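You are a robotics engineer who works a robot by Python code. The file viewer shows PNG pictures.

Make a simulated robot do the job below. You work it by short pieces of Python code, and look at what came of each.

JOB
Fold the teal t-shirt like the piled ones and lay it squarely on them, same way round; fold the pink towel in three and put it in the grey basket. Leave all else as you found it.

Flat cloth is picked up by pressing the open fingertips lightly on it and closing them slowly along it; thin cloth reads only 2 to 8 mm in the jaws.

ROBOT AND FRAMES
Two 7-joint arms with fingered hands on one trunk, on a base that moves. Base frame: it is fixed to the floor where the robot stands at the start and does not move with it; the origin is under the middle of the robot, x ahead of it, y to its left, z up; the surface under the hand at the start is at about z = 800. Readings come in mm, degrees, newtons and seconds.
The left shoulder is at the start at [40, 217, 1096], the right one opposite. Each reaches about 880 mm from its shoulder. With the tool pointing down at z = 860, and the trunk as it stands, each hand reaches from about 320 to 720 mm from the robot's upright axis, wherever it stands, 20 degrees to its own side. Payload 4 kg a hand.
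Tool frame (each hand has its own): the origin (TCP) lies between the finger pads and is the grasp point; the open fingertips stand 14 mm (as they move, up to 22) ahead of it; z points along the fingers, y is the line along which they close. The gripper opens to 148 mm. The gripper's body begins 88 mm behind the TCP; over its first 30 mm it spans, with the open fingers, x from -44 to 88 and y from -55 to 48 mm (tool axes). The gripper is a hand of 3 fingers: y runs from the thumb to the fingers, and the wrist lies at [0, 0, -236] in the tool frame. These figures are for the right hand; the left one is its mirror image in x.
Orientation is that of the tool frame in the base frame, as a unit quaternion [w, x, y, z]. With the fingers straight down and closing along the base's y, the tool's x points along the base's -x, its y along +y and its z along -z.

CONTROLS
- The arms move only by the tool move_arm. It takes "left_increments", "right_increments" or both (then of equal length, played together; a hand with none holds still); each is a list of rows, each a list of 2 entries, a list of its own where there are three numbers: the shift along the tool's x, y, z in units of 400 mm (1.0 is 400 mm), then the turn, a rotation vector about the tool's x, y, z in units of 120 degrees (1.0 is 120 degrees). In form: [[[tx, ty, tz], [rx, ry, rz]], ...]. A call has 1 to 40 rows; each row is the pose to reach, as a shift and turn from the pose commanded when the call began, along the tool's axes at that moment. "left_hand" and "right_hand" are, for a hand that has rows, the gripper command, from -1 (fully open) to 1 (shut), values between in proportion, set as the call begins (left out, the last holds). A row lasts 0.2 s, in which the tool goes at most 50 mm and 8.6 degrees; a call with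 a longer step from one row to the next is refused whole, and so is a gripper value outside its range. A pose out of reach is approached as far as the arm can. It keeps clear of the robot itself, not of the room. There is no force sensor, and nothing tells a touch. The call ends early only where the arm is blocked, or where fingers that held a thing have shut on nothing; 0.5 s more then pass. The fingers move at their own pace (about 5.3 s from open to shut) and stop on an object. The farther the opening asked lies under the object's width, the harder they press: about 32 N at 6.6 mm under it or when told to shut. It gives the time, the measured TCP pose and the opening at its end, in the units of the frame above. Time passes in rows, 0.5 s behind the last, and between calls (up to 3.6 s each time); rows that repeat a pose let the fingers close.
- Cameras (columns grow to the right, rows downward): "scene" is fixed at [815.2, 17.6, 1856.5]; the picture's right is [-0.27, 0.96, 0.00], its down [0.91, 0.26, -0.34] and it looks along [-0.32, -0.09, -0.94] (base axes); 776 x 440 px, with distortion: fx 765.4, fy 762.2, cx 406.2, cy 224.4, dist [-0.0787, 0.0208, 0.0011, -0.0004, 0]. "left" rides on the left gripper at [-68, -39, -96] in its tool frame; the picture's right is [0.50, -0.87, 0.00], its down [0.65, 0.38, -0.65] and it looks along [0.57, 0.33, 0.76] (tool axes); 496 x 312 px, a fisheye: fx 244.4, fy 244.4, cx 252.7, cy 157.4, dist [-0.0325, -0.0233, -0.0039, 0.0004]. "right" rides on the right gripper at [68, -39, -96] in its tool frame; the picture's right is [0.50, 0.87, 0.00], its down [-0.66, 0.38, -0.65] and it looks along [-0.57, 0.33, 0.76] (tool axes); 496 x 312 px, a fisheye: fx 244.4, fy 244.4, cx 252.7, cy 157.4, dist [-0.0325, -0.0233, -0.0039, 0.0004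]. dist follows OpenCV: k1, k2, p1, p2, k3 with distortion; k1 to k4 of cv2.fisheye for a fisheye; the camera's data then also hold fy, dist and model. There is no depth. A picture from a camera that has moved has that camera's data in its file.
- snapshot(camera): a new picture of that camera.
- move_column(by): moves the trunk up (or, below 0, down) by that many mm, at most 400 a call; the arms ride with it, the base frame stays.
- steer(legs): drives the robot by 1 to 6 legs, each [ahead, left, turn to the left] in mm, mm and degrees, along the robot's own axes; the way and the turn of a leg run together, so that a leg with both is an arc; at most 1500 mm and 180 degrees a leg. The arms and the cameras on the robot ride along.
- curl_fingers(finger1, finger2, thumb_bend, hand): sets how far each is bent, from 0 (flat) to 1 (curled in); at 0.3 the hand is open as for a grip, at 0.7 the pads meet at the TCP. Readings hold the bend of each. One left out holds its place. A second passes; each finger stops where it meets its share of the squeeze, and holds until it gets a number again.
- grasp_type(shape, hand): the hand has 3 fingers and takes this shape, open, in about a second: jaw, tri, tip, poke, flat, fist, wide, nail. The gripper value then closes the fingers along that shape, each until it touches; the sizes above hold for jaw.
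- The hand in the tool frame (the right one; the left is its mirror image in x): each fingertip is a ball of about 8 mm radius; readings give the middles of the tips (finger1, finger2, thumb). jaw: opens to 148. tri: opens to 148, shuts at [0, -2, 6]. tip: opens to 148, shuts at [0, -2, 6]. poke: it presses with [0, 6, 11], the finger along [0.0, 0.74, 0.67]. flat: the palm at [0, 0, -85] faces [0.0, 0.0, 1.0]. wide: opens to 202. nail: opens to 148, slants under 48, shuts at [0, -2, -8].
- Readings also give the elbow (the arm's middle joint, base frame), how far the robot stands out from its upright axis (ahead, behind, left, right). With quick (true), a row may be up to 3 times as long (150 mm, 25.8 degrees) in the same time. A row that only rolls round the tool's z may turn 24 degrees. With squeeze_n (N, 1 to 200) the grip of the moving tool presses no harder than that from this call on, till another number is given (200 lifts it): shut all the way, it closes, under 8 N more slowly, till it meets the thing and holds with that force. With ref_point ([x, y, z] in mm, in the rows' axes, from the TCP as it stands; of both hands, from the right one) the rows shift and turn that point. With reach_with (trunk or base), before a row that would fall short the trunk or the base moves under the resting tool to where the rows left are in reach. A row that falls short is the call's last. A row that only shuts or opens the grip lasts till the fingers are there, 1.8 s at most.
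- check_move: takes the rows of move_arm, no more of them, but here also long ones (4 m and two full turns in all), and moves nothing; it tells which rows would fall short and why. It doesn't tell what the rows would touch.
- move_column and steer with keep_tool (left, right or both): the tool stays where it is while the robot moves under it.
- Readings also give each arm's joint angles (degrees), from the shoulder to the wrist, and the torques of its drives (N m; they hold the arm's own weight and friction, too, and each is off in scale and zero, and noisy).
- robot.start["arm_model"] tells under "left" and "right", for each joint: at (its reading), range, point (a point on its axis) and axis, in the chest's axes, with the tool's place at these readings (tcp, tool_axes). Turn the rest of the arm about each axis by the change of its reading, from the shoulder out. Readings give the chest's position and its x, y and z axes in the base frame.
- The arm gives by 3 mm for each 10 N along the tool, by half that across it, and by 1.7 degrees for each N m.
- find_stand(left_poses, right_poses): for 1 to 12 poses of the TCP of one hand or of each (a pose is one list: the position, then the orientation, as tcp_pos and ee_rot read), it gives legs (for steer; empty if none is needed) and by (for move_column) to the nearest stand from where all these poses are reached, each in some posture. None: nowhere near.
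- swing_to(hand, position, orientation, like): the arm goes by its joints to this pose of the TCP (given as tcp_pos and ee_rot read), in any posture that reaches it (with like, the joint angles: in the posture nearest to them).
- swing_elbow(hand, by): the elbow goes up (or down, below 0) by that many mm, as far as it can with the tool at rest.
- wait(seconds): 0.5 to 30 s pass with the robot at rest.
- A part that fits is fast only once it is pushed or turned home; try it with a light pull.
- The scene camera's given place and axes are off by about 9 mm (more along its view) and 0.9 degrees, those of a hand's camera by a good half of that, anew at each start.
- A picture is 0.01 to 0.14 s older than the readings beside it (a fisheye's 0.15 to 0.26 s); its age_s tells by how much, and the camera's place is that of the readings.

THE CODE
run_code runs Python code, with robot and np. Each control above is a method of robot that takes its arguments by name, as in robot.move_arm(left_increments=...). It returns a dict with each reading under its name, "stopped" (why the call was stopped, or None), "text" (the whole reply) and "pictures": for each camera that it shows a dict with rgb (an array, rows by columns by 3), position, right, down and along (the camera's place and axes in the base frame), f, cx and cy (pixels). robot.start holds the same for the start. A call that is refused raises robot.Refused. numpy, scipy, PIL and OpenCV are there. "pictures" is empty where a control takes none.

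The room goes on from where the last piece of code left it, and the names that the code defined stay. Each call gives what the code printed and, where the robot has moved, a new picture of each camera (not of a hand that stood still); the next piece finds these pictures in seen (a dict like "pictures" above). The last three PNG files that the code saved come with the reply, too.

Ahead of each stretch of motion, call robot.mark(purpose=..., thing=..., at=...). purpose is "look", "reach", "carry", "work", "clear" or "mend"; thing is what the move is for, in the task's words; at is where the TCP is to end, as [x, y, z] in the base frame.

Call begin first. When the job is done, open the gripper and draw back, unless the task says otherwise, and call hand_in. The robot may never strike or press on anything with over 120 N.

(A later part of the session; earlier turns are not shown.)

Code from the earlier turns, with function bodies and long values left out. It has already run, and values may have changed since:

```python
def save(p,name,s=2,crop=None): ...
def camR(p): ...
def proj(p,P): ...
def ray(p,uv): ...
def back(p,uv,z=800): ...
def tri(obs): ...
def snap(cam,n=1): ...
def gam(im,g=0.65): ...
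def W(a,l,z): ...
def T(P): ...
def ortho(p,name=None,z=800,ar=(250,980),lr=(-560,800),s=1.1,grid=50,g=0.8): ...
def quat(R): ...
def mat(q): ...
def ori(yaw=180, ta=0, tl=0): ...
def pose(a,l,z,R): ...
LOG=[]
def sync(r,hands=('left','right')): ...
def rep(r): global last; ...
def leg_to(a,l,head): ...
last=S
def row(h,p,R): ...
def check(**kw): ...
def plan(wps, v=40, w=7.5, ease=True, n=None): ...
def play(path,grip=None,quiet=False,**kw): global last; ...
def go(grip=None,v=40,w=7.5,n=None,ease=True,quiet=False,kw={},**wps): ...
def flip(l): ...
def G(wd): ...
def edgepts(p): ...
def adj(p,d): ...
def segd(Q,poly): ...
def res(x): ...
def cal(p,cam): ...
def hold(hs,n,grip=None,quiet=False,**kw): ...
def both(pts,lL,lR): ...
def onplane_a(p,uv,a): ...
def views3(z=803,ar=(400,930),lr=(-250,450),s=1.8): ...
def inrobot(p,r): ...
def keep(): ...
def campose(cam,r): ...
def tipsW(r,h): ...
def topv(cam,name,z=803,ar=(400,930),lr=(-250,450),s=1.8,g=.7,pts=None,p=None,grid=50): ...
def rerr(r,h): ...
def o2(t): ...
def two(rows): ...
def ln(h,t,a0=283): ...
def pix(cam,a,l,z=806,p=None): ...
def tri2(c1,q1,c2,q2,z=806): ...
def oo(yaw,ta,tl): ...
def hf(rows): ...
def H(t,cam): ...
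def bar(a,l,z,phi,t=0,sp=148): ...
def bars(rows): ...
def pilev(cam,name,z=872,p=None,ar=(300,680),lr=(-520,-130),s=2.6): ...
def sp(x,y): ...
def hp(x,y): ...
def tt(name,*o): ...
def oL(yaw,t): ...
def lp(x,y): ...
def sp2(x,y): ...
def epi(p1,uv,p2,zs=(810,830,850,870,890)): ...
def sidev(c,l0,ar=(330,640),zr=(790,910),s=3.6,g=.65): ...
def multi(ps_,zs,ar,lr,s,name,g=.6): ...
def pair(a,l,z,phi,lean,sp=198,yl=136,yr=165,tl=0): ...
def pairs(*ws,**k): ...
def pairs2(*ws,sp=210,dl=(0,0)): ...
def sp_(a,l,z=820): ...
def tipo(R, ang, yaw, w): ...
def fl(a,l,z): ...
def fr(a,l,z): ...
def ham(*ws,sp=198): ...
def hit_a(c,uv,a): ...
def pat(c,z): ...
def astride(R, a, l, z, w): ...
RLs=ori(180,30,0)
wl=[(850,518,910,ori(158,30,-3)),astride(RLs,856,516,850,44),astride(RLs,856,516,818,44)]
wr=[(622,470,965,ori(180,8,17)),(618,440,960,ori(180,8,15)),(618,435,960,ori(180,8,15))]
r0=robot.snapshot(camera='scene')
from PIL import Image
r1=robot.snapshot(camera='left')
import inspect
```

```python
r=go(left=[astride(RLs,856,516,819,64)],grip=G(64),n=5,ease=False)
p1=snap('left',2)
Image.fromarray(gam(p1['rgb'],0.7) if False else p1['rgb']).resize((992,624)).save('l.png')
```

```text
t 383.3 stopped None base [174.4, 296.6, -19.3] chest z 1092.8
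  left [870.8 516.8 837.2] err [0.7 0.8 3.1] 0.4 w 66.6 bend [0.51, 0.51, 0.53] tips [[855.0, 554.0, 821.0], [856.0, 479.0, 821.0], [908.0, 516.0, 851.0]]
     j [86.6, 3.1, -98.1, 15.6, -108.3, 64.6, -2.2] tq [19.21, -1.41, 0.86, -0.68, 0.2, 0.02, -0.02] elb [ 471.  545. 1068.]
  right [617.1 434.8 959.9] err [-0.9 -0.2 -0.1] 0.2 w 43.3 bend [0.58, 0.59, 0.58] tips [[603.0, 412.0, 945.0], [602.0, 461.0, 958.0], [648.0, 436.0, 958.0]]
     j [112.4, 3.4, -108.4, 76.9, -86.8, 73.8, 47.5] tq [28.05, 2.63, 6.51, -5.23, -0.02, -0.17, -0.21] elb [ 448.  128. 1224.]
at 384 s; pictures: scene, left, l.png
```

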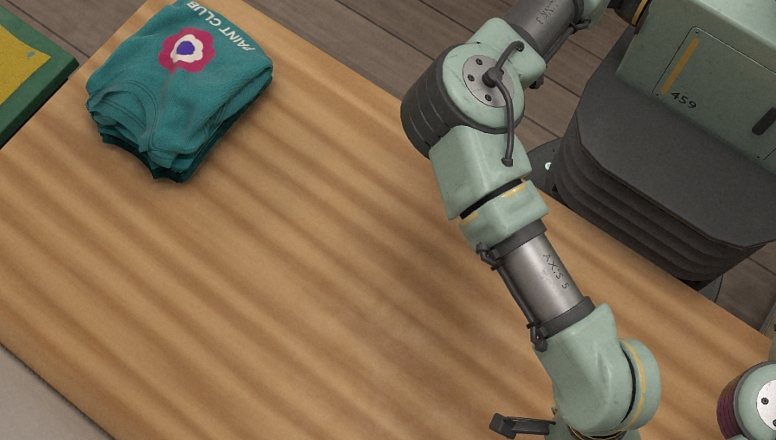

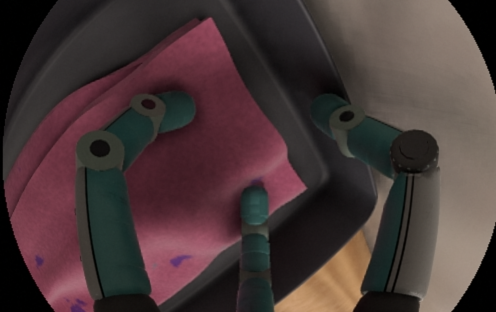

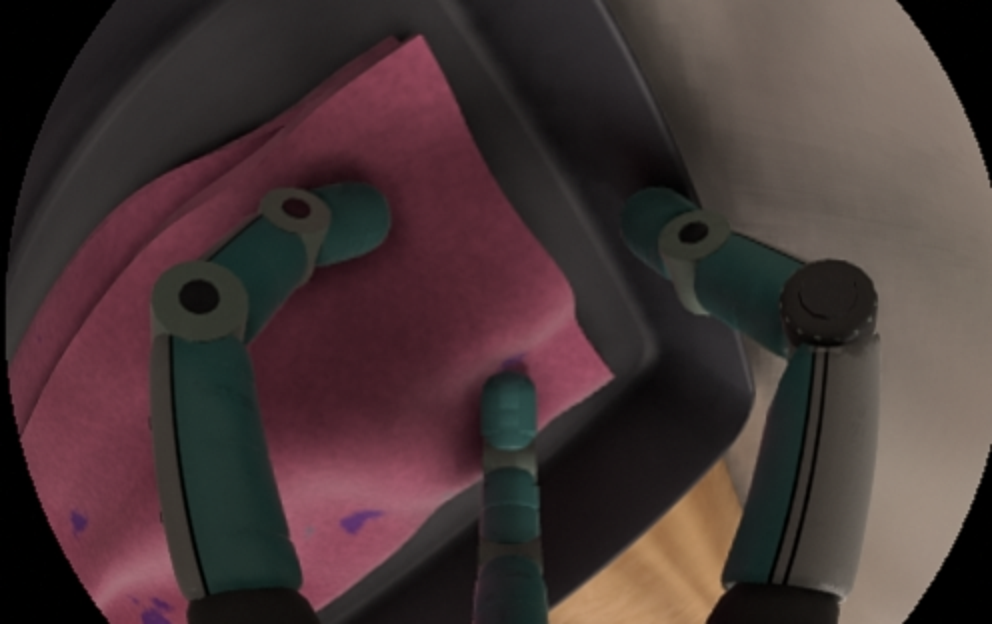

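```python
wp=[(866,517,880,RLs),(835,545,960,RLs),(770,600,1040,ori(180,30,0))]
c=check(left=wp)
if c['text'].startswith('every'):
    robot.mark(purpose='clear',thing='pink towel',at=[float(x) for x in W(770,600,1040)])
    r=go(left=wp,v=[22,35,40])
    pl=snap('left',3); pr=snap('right',3)
    Image.fromarray(np.concatenate([pl['rgb'],pr['rgb']],0)).resize((992,1248),Image.LANCZOS).save('l.png')
    multi([('left',pl),('right',pr)],[820],(560,940),(400,650),2,'s.png',g=.7)
```

```text
every row is in reach
left fingertips at the last pose, as now bent (base frame): [[923.0, 352.0, 1024.0], [898.0, 282.0, 1023.0], [961.0, 300.0, 1054.0]]
t 386.8 stopped None base [174.4, 296.6, -19.3] chest z 1093.4
  left [ 769.6  600.1 1039.5] err [-0.4  0.1 -0.5] 0.2 w 64.1 bend [0.52, 0.52, 0.53] tips [[755.0, 635.0, 1025.0], [756.0, 565.0, 1024.0], [807.0, 599.0, 1054.0]]
     j [110.4, 34.1, -99.0, 70.2, -118.7, 87.8, 11.7] tq [20.31, -2.59, 6.19, -2.15, -0.54, -0.45, 0.14] elb [ 407.  735. 1201.]
  right [617.8 435.1 959.5] err [-0.2  0.1 -0.5] 0.2 w 43.3 bend [0.58, 0.59, 0.58] tips [[604.0, 412.0, 945.0], [603.0, 461.0, 958.0], [648.0, 436.0, 958.0]]
     j [112.5, 3.5, -108.6, 77.0, -86.6, 73.5, 47.6] tq [27.88, 2.28, 6.44, -5.02, -0.12, -0.13, -0.24] elb [ 448.  128. 1225.]
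at 387 s; pictures: scene, left, l.png, s.png
```

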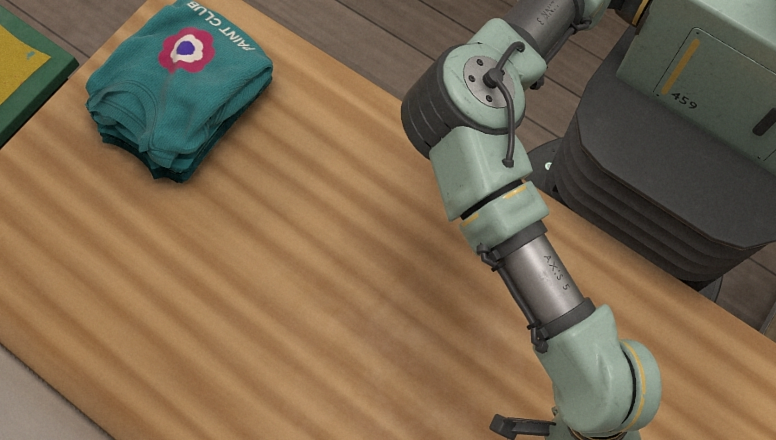

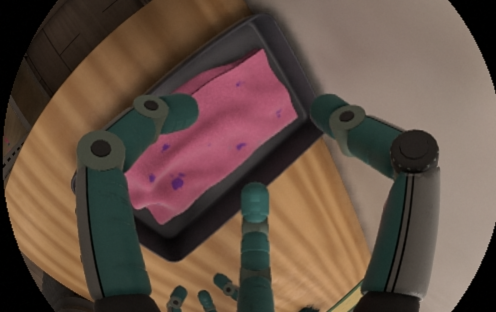

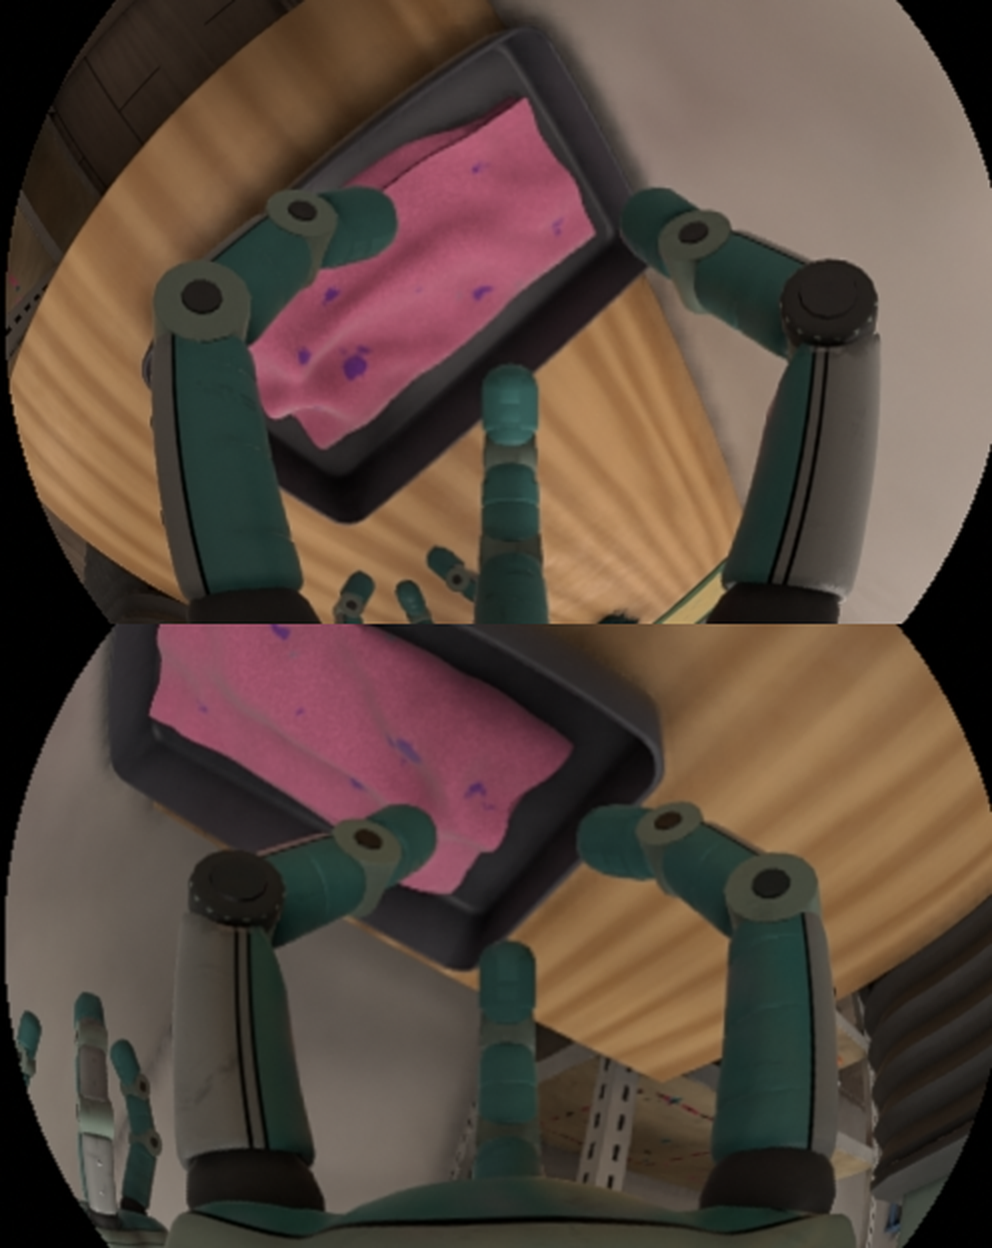

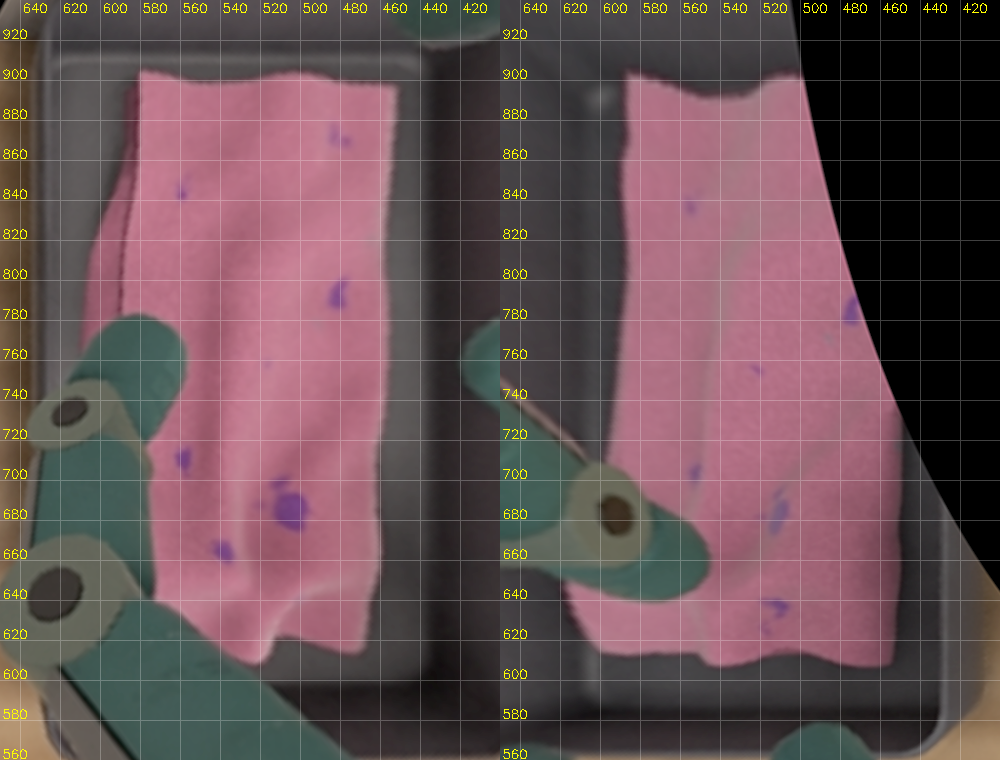

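```python
multi([('left',pl),('right',pr)],[815,840],(590,720),(440,620),4,'s.png',g=.8)
Rn=ori(180,8,8)
for q in (astride(Rn,636,522,850,44),astride(Rn,636,522,820,44)):
    print(np.round(q[:3]))
c=check(right=[astride(Rn,636,522,900,44),astride(Rn,636,522,850,44),astride(Rn,636,522,820,44)])
Rn0=ori(180,10,0)
c=check(right=[astride(Rn0,636,522,900,44),astride(Rn0,636,522,850,44),astride(Rn0,636,522,820,44)])
print(T(pl['position']),T(pr['position']))
```

```text
[650. 521. 858.]
[650. 521. 828.]
every row is in reach
right fingertips at the last pose, as now bent (base frame): [[765.0, 260.0, 816.0], [781.0, 307.0, 823.0], [815.0, 268.0, 826.0]]
right hand would fall short: row 1, 2, 3 (row 1: joint 2 at its end (1 is at the shoulder); short by 9.0 mm and 1.0 degrees; no clear posture reaches the last pose from here; it does with the base 100.0 mm ahead and 0.0 to the left; it does with the tool turned by [-5.0, -14.0, 0.0] degrees about the base axes; with reach_with the robot looks for a place from which the rows are in reach)
right fingertips at the last pose, as now bent (base frame): [[765.0, 259.0, 820.0], [781.0, 307.0, 820.0], [815.0, 268.0, 828.0]]
[ 758.43937912  667.6991899  1142.5       ] [ 644.97772985  344.21921503 1039.2       ]
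at 387 s; pictures: scene, s.png
```

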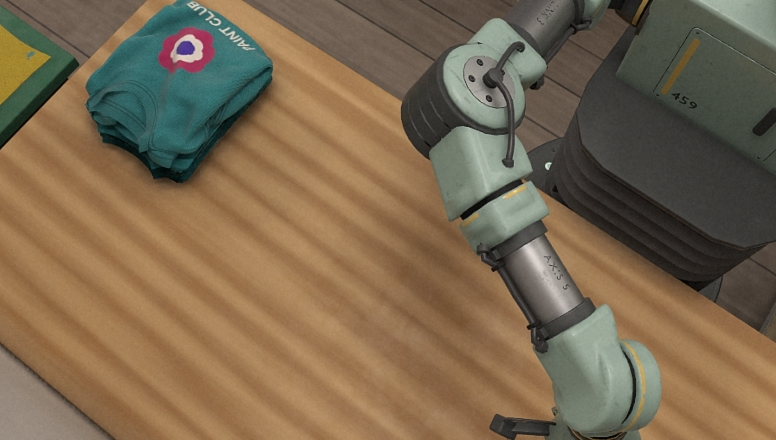

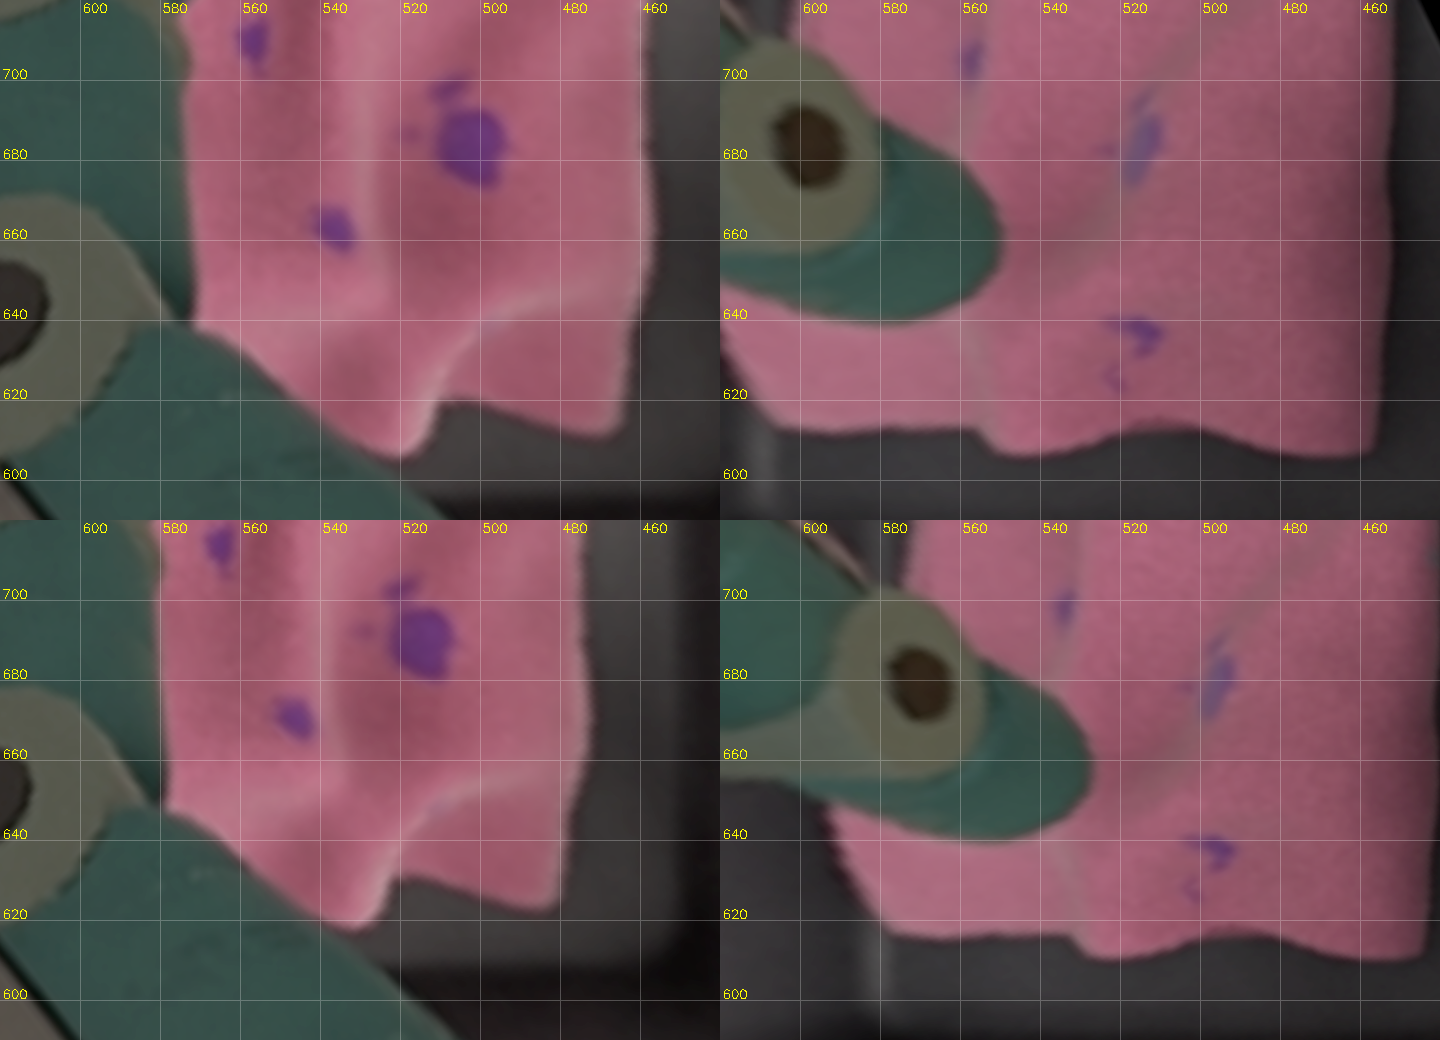

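```python
Rn=ori(180,10,4)
wp=[astride(ori(180,9,8),634,510,895,44),astride(Rn,634,526,848,44),astride(Rn,634,526,820,44)]
c=check(right=wp+[astride(Rn,634,526,820,62)])
if c['text'].startswith('every'):
    robot.mark(purpose='work',thing='pink towel',at=[float(x) for x in W(*wp[-1][:3])])
    r=go(right=wp,v=[35,25,12])
    pl=snap('left',3); pr=snap('right',3)
    Image.fromarray(np.concatenate([pl['rgb'],pr['rgb']],0)).resize((992,1248),Image.LANCZOS).save('l.png')
```

```text
every row is in reach
right fingertips at the last pose, as now bent (base frame): [[769.0, 262.0, 819.0], [785.0, 310.0, 822.0], [818.0, 271.0, 828.0]]
t 389.3 stopped None base [174.4, 296.6, -19.3] chest z 1092.5
  left [ 769.2  600.1 1039.7] err [-0.8  0.1 -0.3] 0.2 w 64.1 bend [0.52, 0.52, 0.53] tips [[755.0, 635.0, 1025.0], [755.0, 565.0, 1024.0], [807.0, 599.0, 1054.0]]
     j [110.5, 33.9, -99.0, 70.0, -118.7, 87.8, 11.6] tq [20.45, -2.45, 5.55, -1.86, -0.5, -0.43, 0.1] elb [ 407.  734. 1201.]
  right [647.7 525.8 830.6] err [0.2 0.3 2.1] 0.1 w 43.9 bend [0.59, 0.58, 0.58] tips [[636.0, 501.0, 822.0], [635.0, 552.0, 825.0], [678.0, 526.0, 830.0]]
     j [94.4, -23.1, -112.0, 37.3, -99.3, 83.4, 35.3] tq [22.98, 1.69, 2.83, -3.16, -0.1, -0.12, -0.13] elb [ 431.  291. 1107.]
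at 389 s; pictures: scene, right, l.png
```

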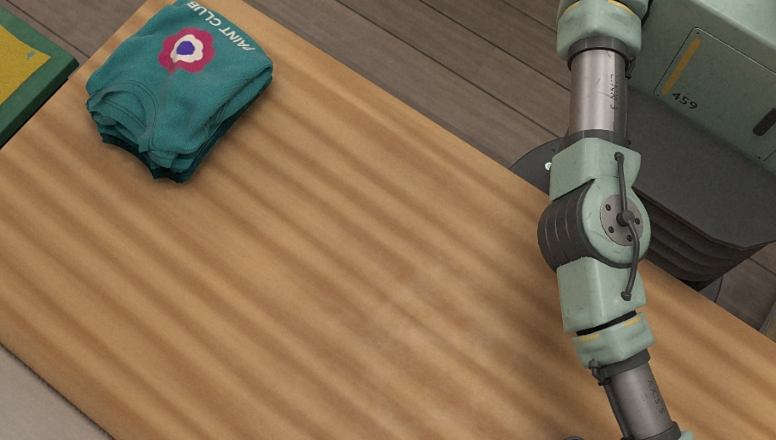

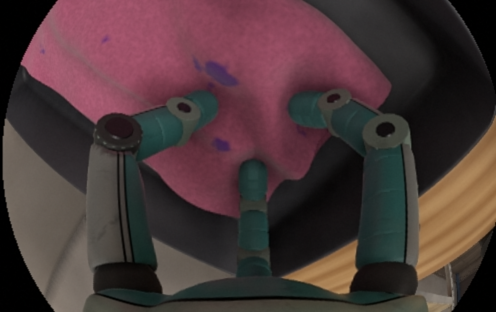

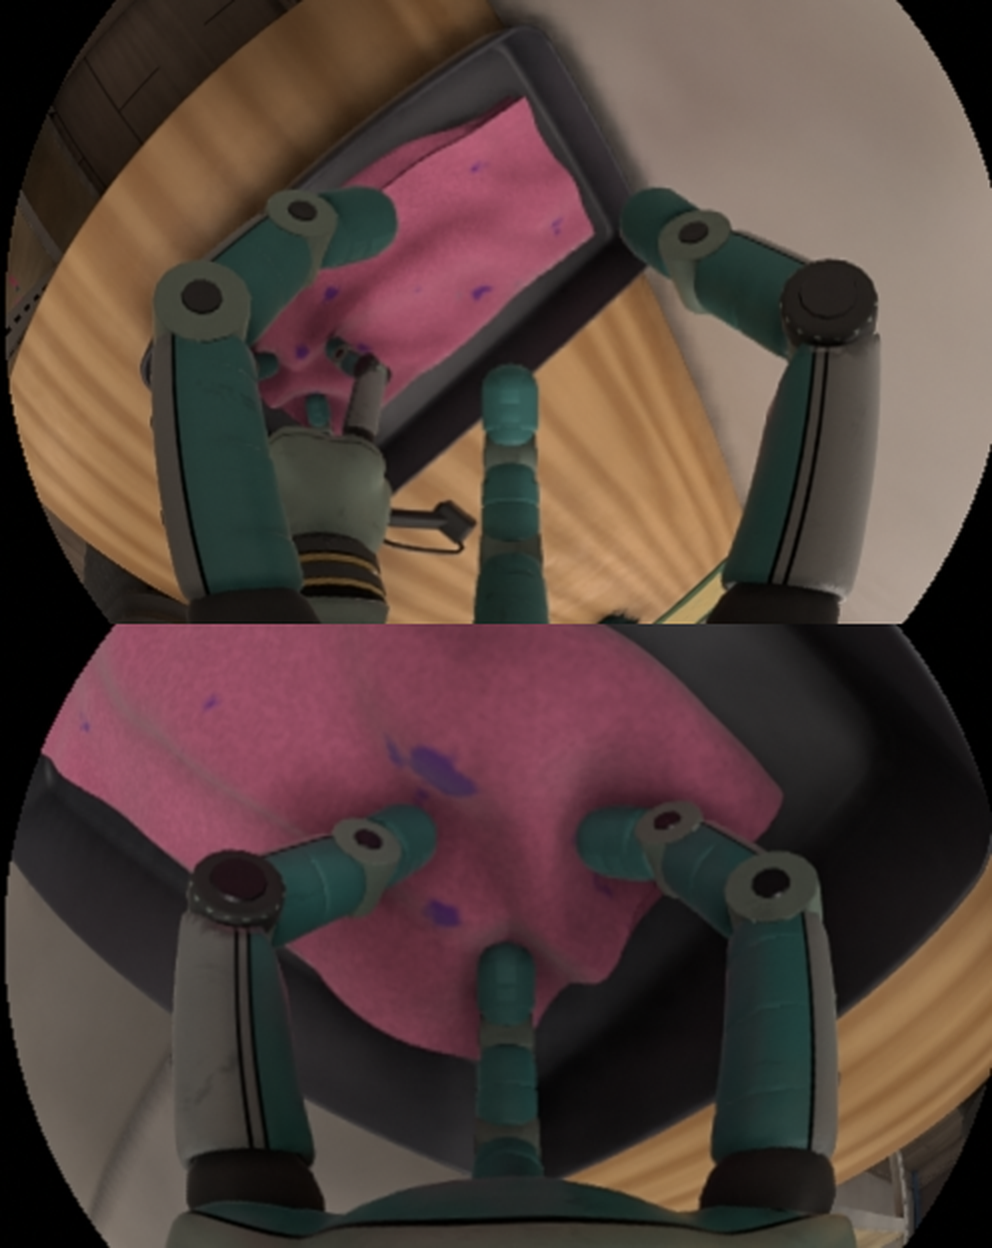

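```python
r=go(right=[astride(Rn,634,526,820.5,64)],grip=G(64),n=5,ease=False)
pl=snap('left',3); pr=snap('right',3)
Image.fromarray(np.concatenate([pl['rgb'],pr['rgb']],0)).resize((992,1248),Image.LANCZOS).save('l.png')
```

```text
t 390.9 stopped None base [174.4, 296.6, -19.3] chest z 1093.8
  left [ 769.7  600.2 1039.1] err [-0.3  0.2 -0.9] 0.2 w 64.1 bend [0.52, 0.52, 0.53] tips [[755.0, 635.0, 1024.0], [756.0, 565.0, 1024.0], [807.0, 599.0, 1053.0]]
     j [110.7, 34.0, -99.6, 70.3, -118.3, 87.4, 12.0] tq [21.19, -2.21, 5.66, -1.54, -0.58, -0.34, 0.15] elb [ 406.  734. 1203.]
  right [652.8 526.  829.1] err [ 0.4  0.6 -0.7] 0.0 w 41.3 bend [0.65, 0.64, 0.6] tips [[645.0, 509.0, 825.0], [643.0, 545.0, 827.0], [674.0, 526.0, 830.0]]
     j [87.9, -22.7, -93.9, 34.6, -122.8, 92.7, 30.5] tq [27.31, 0.43, 4.38, -1.35, -0.15, -0.05, -0.17] elb [ 431.  290. 1080.]
at 391 s; pictures: scene, right, l.png
```

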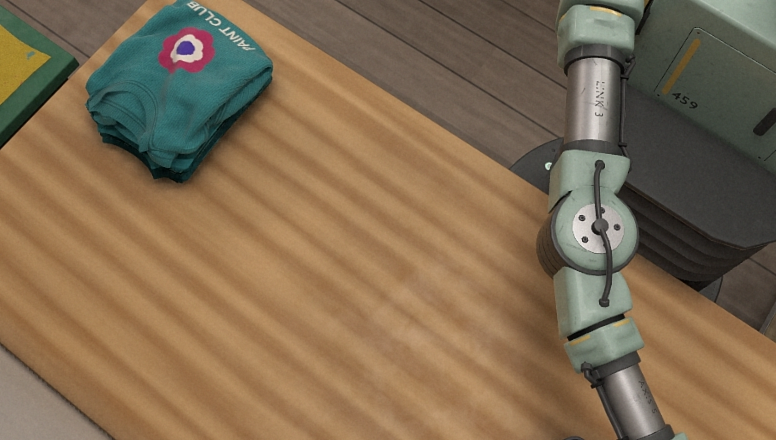

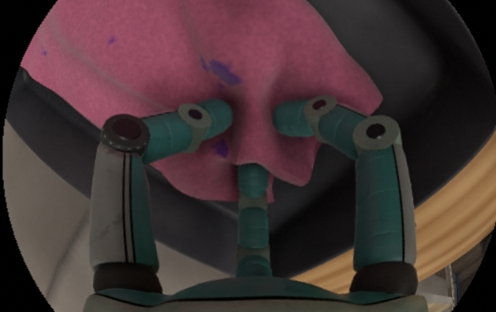

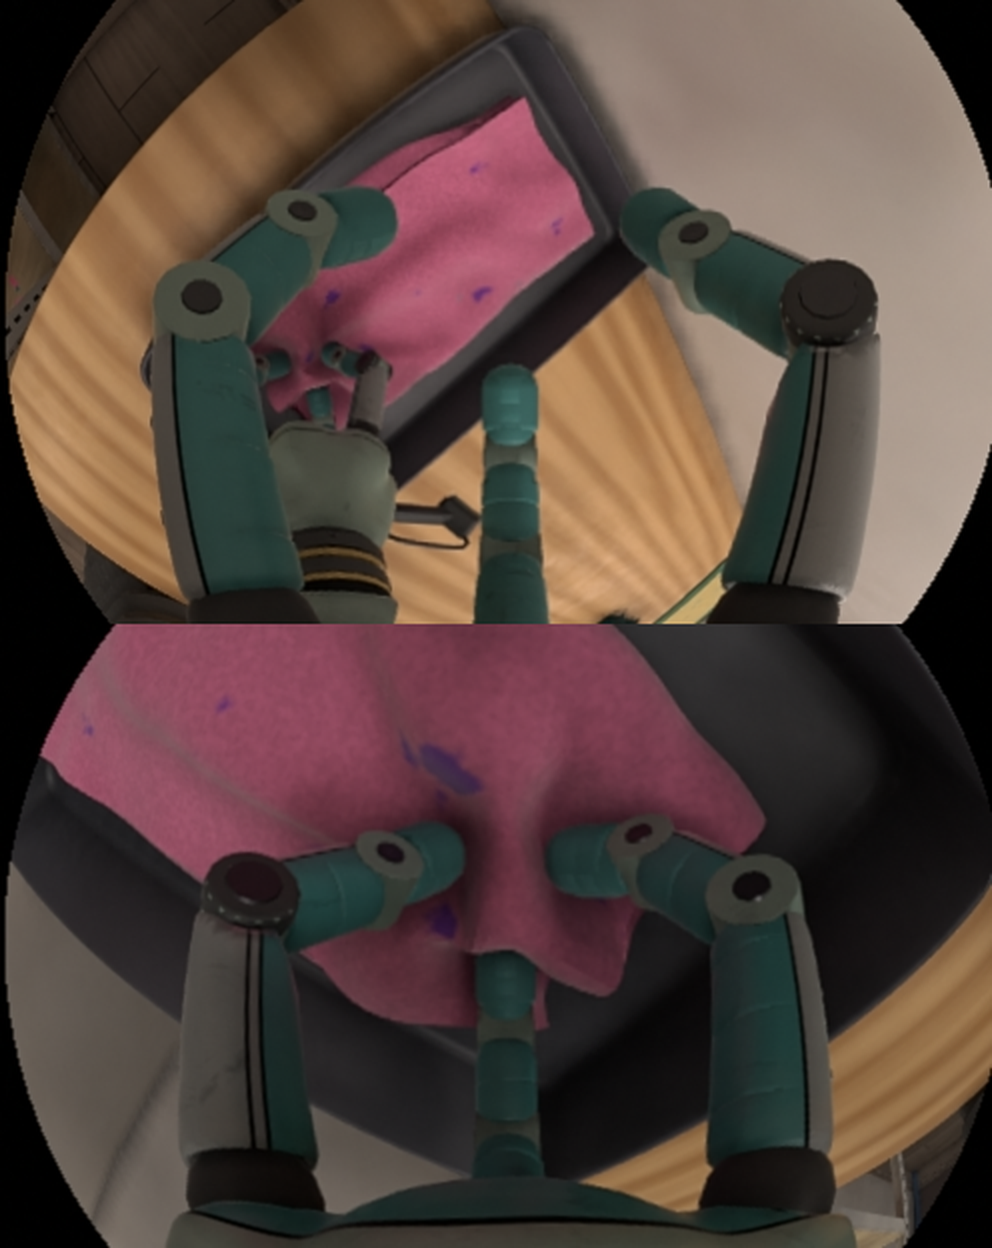

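```python
print(last['text'])
rr=robot.snapshot(camera='right')
print([k for k in rr.keys()])
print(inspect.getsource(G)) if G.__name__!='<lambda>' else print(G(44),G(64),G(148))
for x in LOG[-6:]:
    print({k:v for k,v in x.items() if 'right' in k and ('open' in k or 'bend' in k or 'grip' in k)})
```

```text
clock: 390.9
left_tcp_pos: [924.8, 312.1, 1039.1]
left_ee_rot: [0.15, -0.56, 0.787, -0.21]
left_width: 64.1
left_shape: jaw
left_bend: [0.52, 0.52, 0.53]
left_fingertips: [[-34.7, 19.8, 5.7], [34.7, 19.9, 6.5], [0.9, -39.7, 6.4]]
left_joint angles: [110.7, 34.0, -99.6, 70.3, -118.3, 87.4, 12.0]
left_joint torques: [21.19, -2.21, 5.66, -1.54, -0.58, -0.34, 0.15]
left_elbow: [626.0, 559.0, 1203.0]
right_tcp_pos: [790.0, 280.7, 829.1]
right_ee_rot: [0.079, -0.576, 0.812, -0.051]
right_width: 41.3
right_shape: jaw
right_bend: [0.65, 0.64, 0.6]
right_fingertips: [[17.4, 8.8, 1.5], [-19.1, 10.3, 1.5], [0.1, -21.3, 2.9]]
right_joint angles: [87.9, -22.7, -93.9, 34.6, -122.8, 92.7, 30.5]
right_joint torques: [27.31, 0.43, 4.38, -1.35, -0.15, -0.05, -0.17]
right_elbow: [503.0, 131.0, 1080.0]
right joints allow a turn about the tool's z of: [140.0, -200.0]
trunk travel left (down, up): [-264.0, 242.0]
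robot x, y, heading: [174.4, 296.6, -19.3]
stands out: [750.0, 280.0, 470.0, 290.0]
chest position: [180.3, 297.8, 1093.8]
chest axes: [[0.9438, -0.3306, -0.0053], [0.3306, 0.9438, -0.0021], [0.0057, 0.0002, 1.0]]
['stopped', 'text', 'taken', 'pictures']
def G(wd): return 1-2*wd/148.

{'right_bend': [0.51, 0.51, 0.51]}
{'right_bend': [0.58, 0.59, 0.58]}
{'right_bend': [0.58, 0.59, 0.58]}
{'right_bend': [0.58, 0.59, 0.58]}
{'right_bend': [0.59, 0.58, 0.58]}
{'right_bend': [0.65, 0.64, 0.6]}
at 391 s; pictures: none, as the robot has not moved
```

```python
robot.mark(purpose='mend',thing='pink towel',at=[float(x) for x in W(652,526,833)])
r=go(right=[astride(Rn,634,526,823,64)],grip=G(72),n=5,ease=False)
pl=snap('left',3); pr=snap('right',3)
Image.fromarray(np.concatenate([pl['rgb'],pr['rgb']],0)).resize((992,1248),Image.LANCZOS).save('l.png')
```

```text
t 393.4 stopped None base [174.4, 296.6, -19.3] chest z 1093.8
  left [ 769.4  600.1 1039.6] err [-0.6  0.1 -0.4] 0.2 w 64.1 bend [0.52, 0.52, 0.53] tips [[755.0, 635.0, 1025.0], [755.0, 565.0, 1024.0], [807.0, 599.0, 1054.0]]
     j [110.7, 34.0, -99.6, 70.3, -118.3, 87.4, 12.0] tq [21.21, -2.51, 5.53, -2.21, -0.47, -0.37, 0.09] elb [ 406.  734. 1203.]
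  right [652.9 526.6 832.2] err [ 0.5  1.1 -0.1] 0.0 w 45.8 bend [0.6, 0.58, 0.58] tips [[641.0, 503.0, 824.0], [639.0, 553.0, 826.0], [681.0, 527.0, 832.0]]
     j [88.2, -22.8, -93.9, 34.3, -122.7, 92.9, 30.2] tq [27.7, 0.54, 3.68, -1.51, -0.16, -0.08, -0.2] elb [ 431.  291. 1082.]
at 393 s; pictures: scene, right, l.png
```

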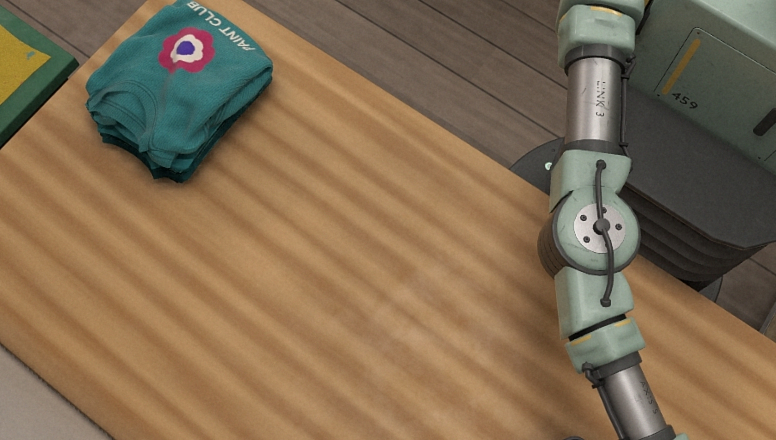

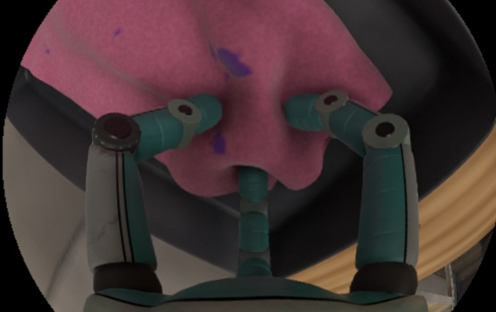

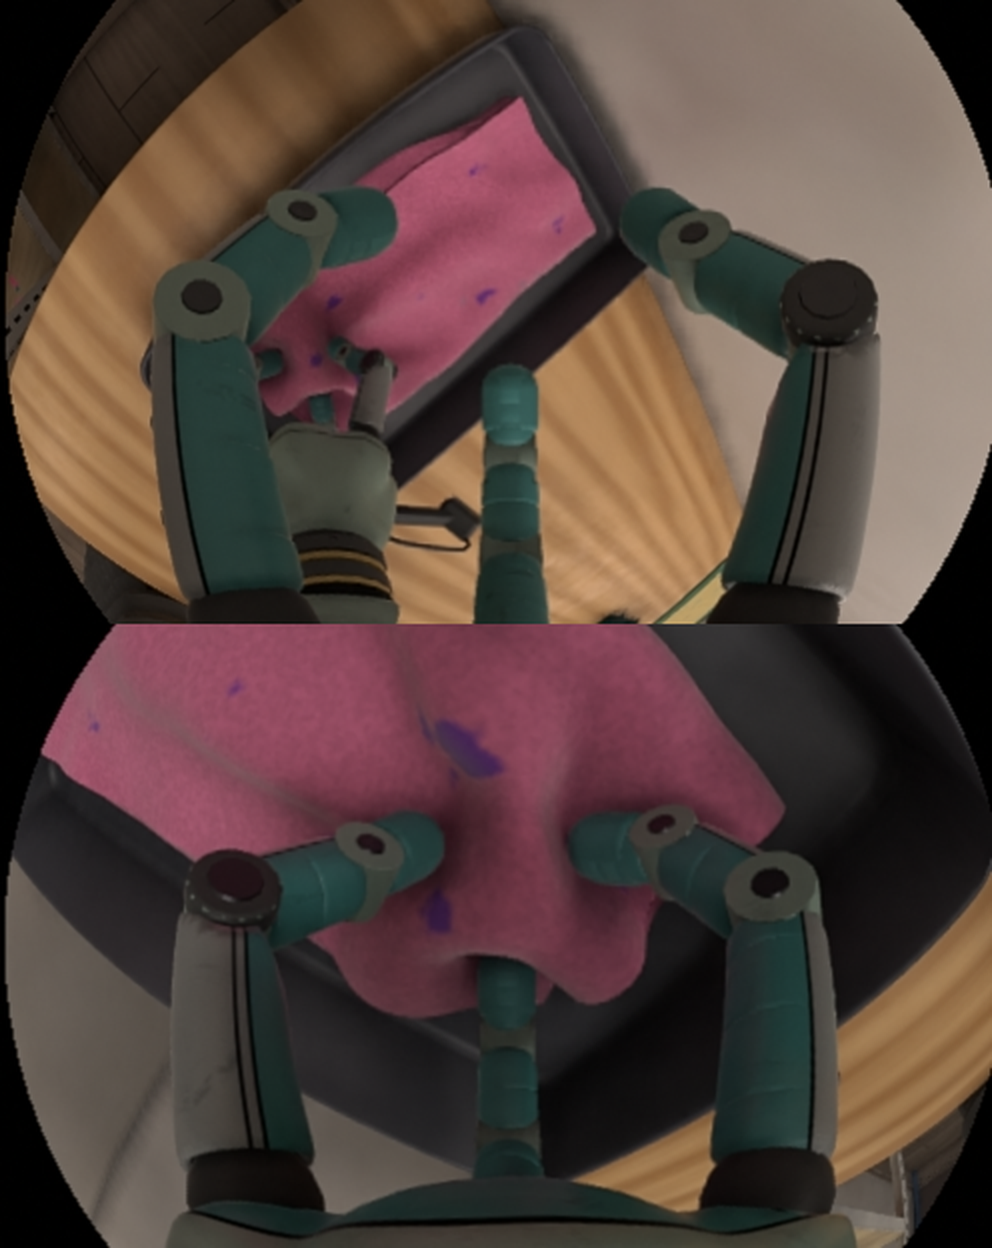

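```python
r=go(right=[astride(Rn,634,526,835,64)],n=6,ease=False)
pl=snap('left',3); pr=snap('right',3)
Image.fromarray(np.concatenate([pl['rgb'],pr['rgb']],0)).resize((992,1248),Image.LANCZOS).save('l.png')
```

```text
t 395.1 stopped None base [174.4, 296.6, -19.3] chest z 1093.8
  left [ 769.6  600.2 1039.5] err [-0.4  0.2 -0.5] 0.2 w 64.1 bend [0.52, 0.52, 0.53] tips [[755.0, 635.0, 1025.0], [756.0, 565.0, 1024.0], [807.0, 599.0, 1054.0]]
     j [110.7, 34.0, -99.6, 70.3, -118.3, 87.4, 12.0] tq [20.76, -2.4, 6.3, -1.41, -0.5, -0.38, 0.19] elb [ 406.  734. 1203.]
  right [653.3 526.6 843.5] err [ 0.8  1.1 -0.8] 0.0 w 71.6 bend [0.51, 0.51, 0.5] tips [[632.0, 488.0, 831.0], [632.0, 564.0, 836.0], [697.0, 527.0, 845.0]]
     j [89.4, -22.7, -93.7, 34.7, -122.2, 93.9, 29.9] tq [29.09, 0.03, 4.09, -1.82, -0.15, -0.11, -0.19] elb [ 431.  290. 1089.]
at 395 s; pictures: scene, right, l.png
```

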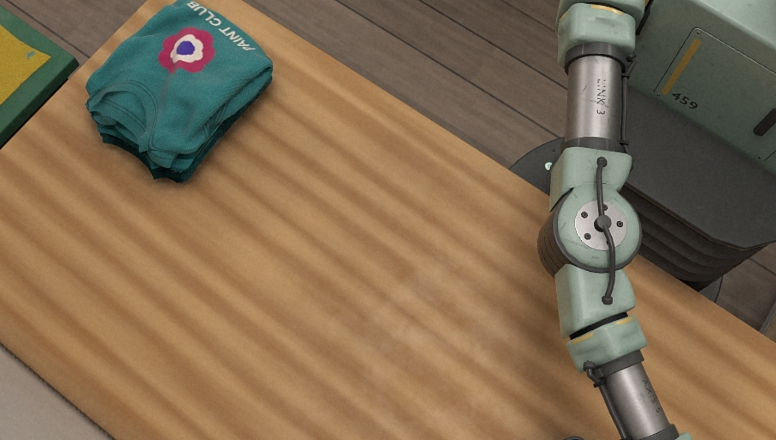

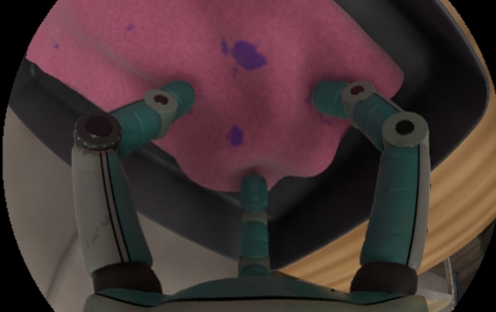

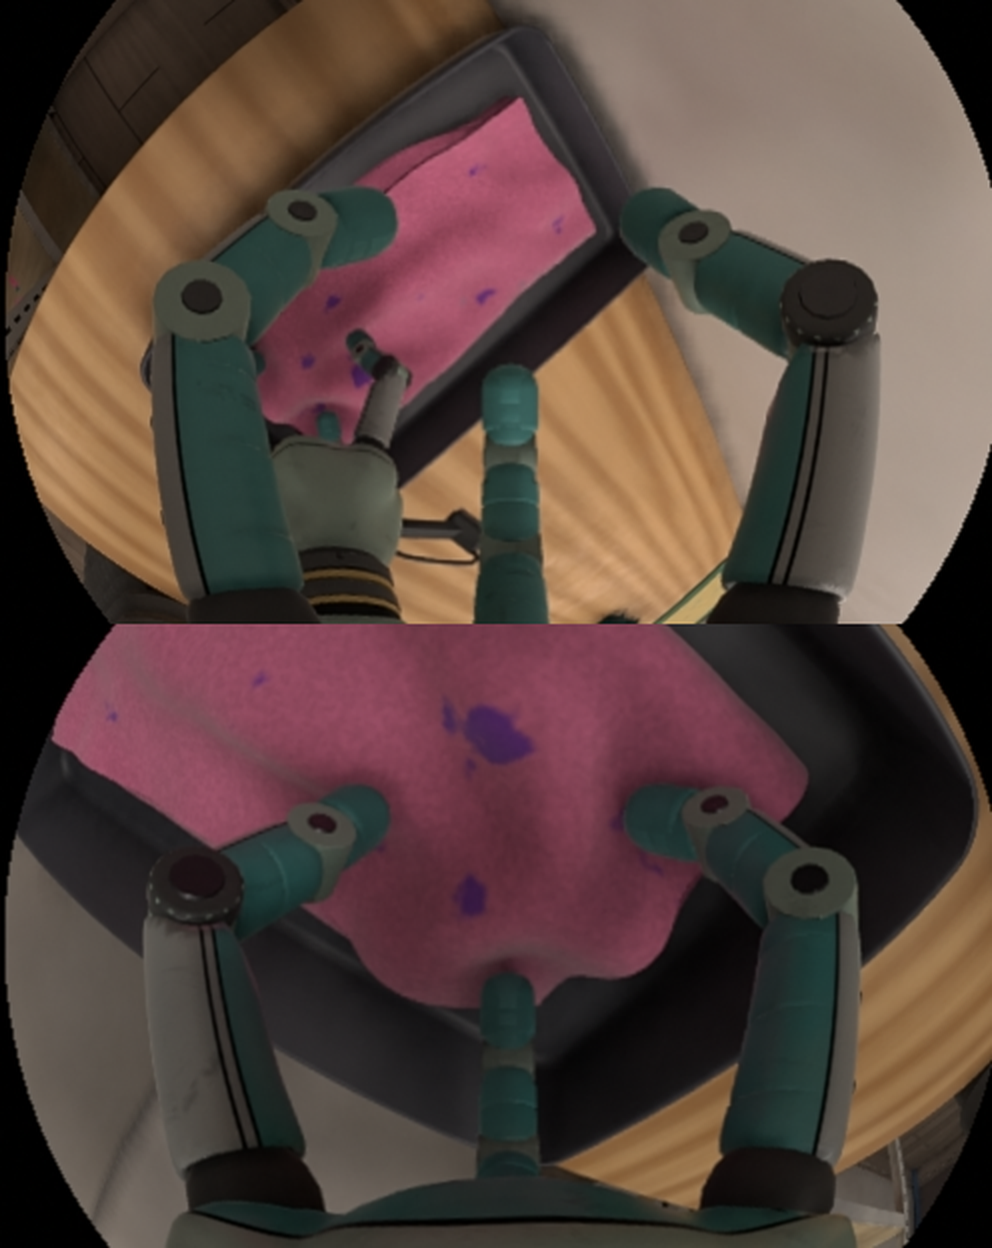

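```python
wp=[(653,524,885,Rn),(650,480,950,ori(180,8,10)),(670,420,1000,ori(180,8,10))]
c=check(right=wp)
if c['text'].startswith('every'):
    robot.mark(purpose='clear',thing='pink towel',at=[float(x) for x in W(670,420,1000)])
    r=go(right=wp,v=[20,35,40])
    pl=snap('left',3); pr=snap('right',3)
    Image.fromarray(np.concatenate([pl['rgb'],pr['rgb']],0)).resize((992,1248),Image.LANCZOS).save('l.png')
    multi([('left',pl),('right',pr)],[820],(560,940),(400,650),2.5,'s.png',g=.8)
```

```text
every row is in reach
right fingertips at the last pose, as now bent (base frame): [[740.0, 148.0, 984.0], [764.0, 218.0, 997.0], [813.0, 161.0, 1000.0]]
t 397.3 stopped None base [174.4, 296.6, -19.3] chest z 1089.5
  left [ 769.6  600.  1039.4] err [-0.4 -0.  -0.6] 0.2 w 64.1 bend [0.52, 0.52, 0.53] tips [[755.0, 635.0, 1025.0], [756.0, 565.0, 1024.0], [807.0, 599.0, 1054.0]]
     j [111.0, 33.9, -99.6, 69.9, -118.1, 87.7, 11.5] tq [20.8, -2.44, 6.15, -1.98, -0.51, -0.37, 0.13] elb [ 406.  734. 1201.]
  right [669.5 419.5 999.8] err [-0.5 -0.5 -0.2] 0.2 w 72.0 bend [0.51, 0.51, 0.5] tips [[648.0, 382.0, 984.0], [648.0, 458.0, 998.0], [713.0, 420.0, 1000.0]]
     j [103.7, -1.7, -86.4, 54.7, -115.6, 105.7, 24.2] tq [30.87, 2.51, 5.4, -2.59, 0.04, -0.08, -0.24] elb [ 459.  162. 1178.]
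at 397 s; pictures: scene, right, l.png, s.png
```

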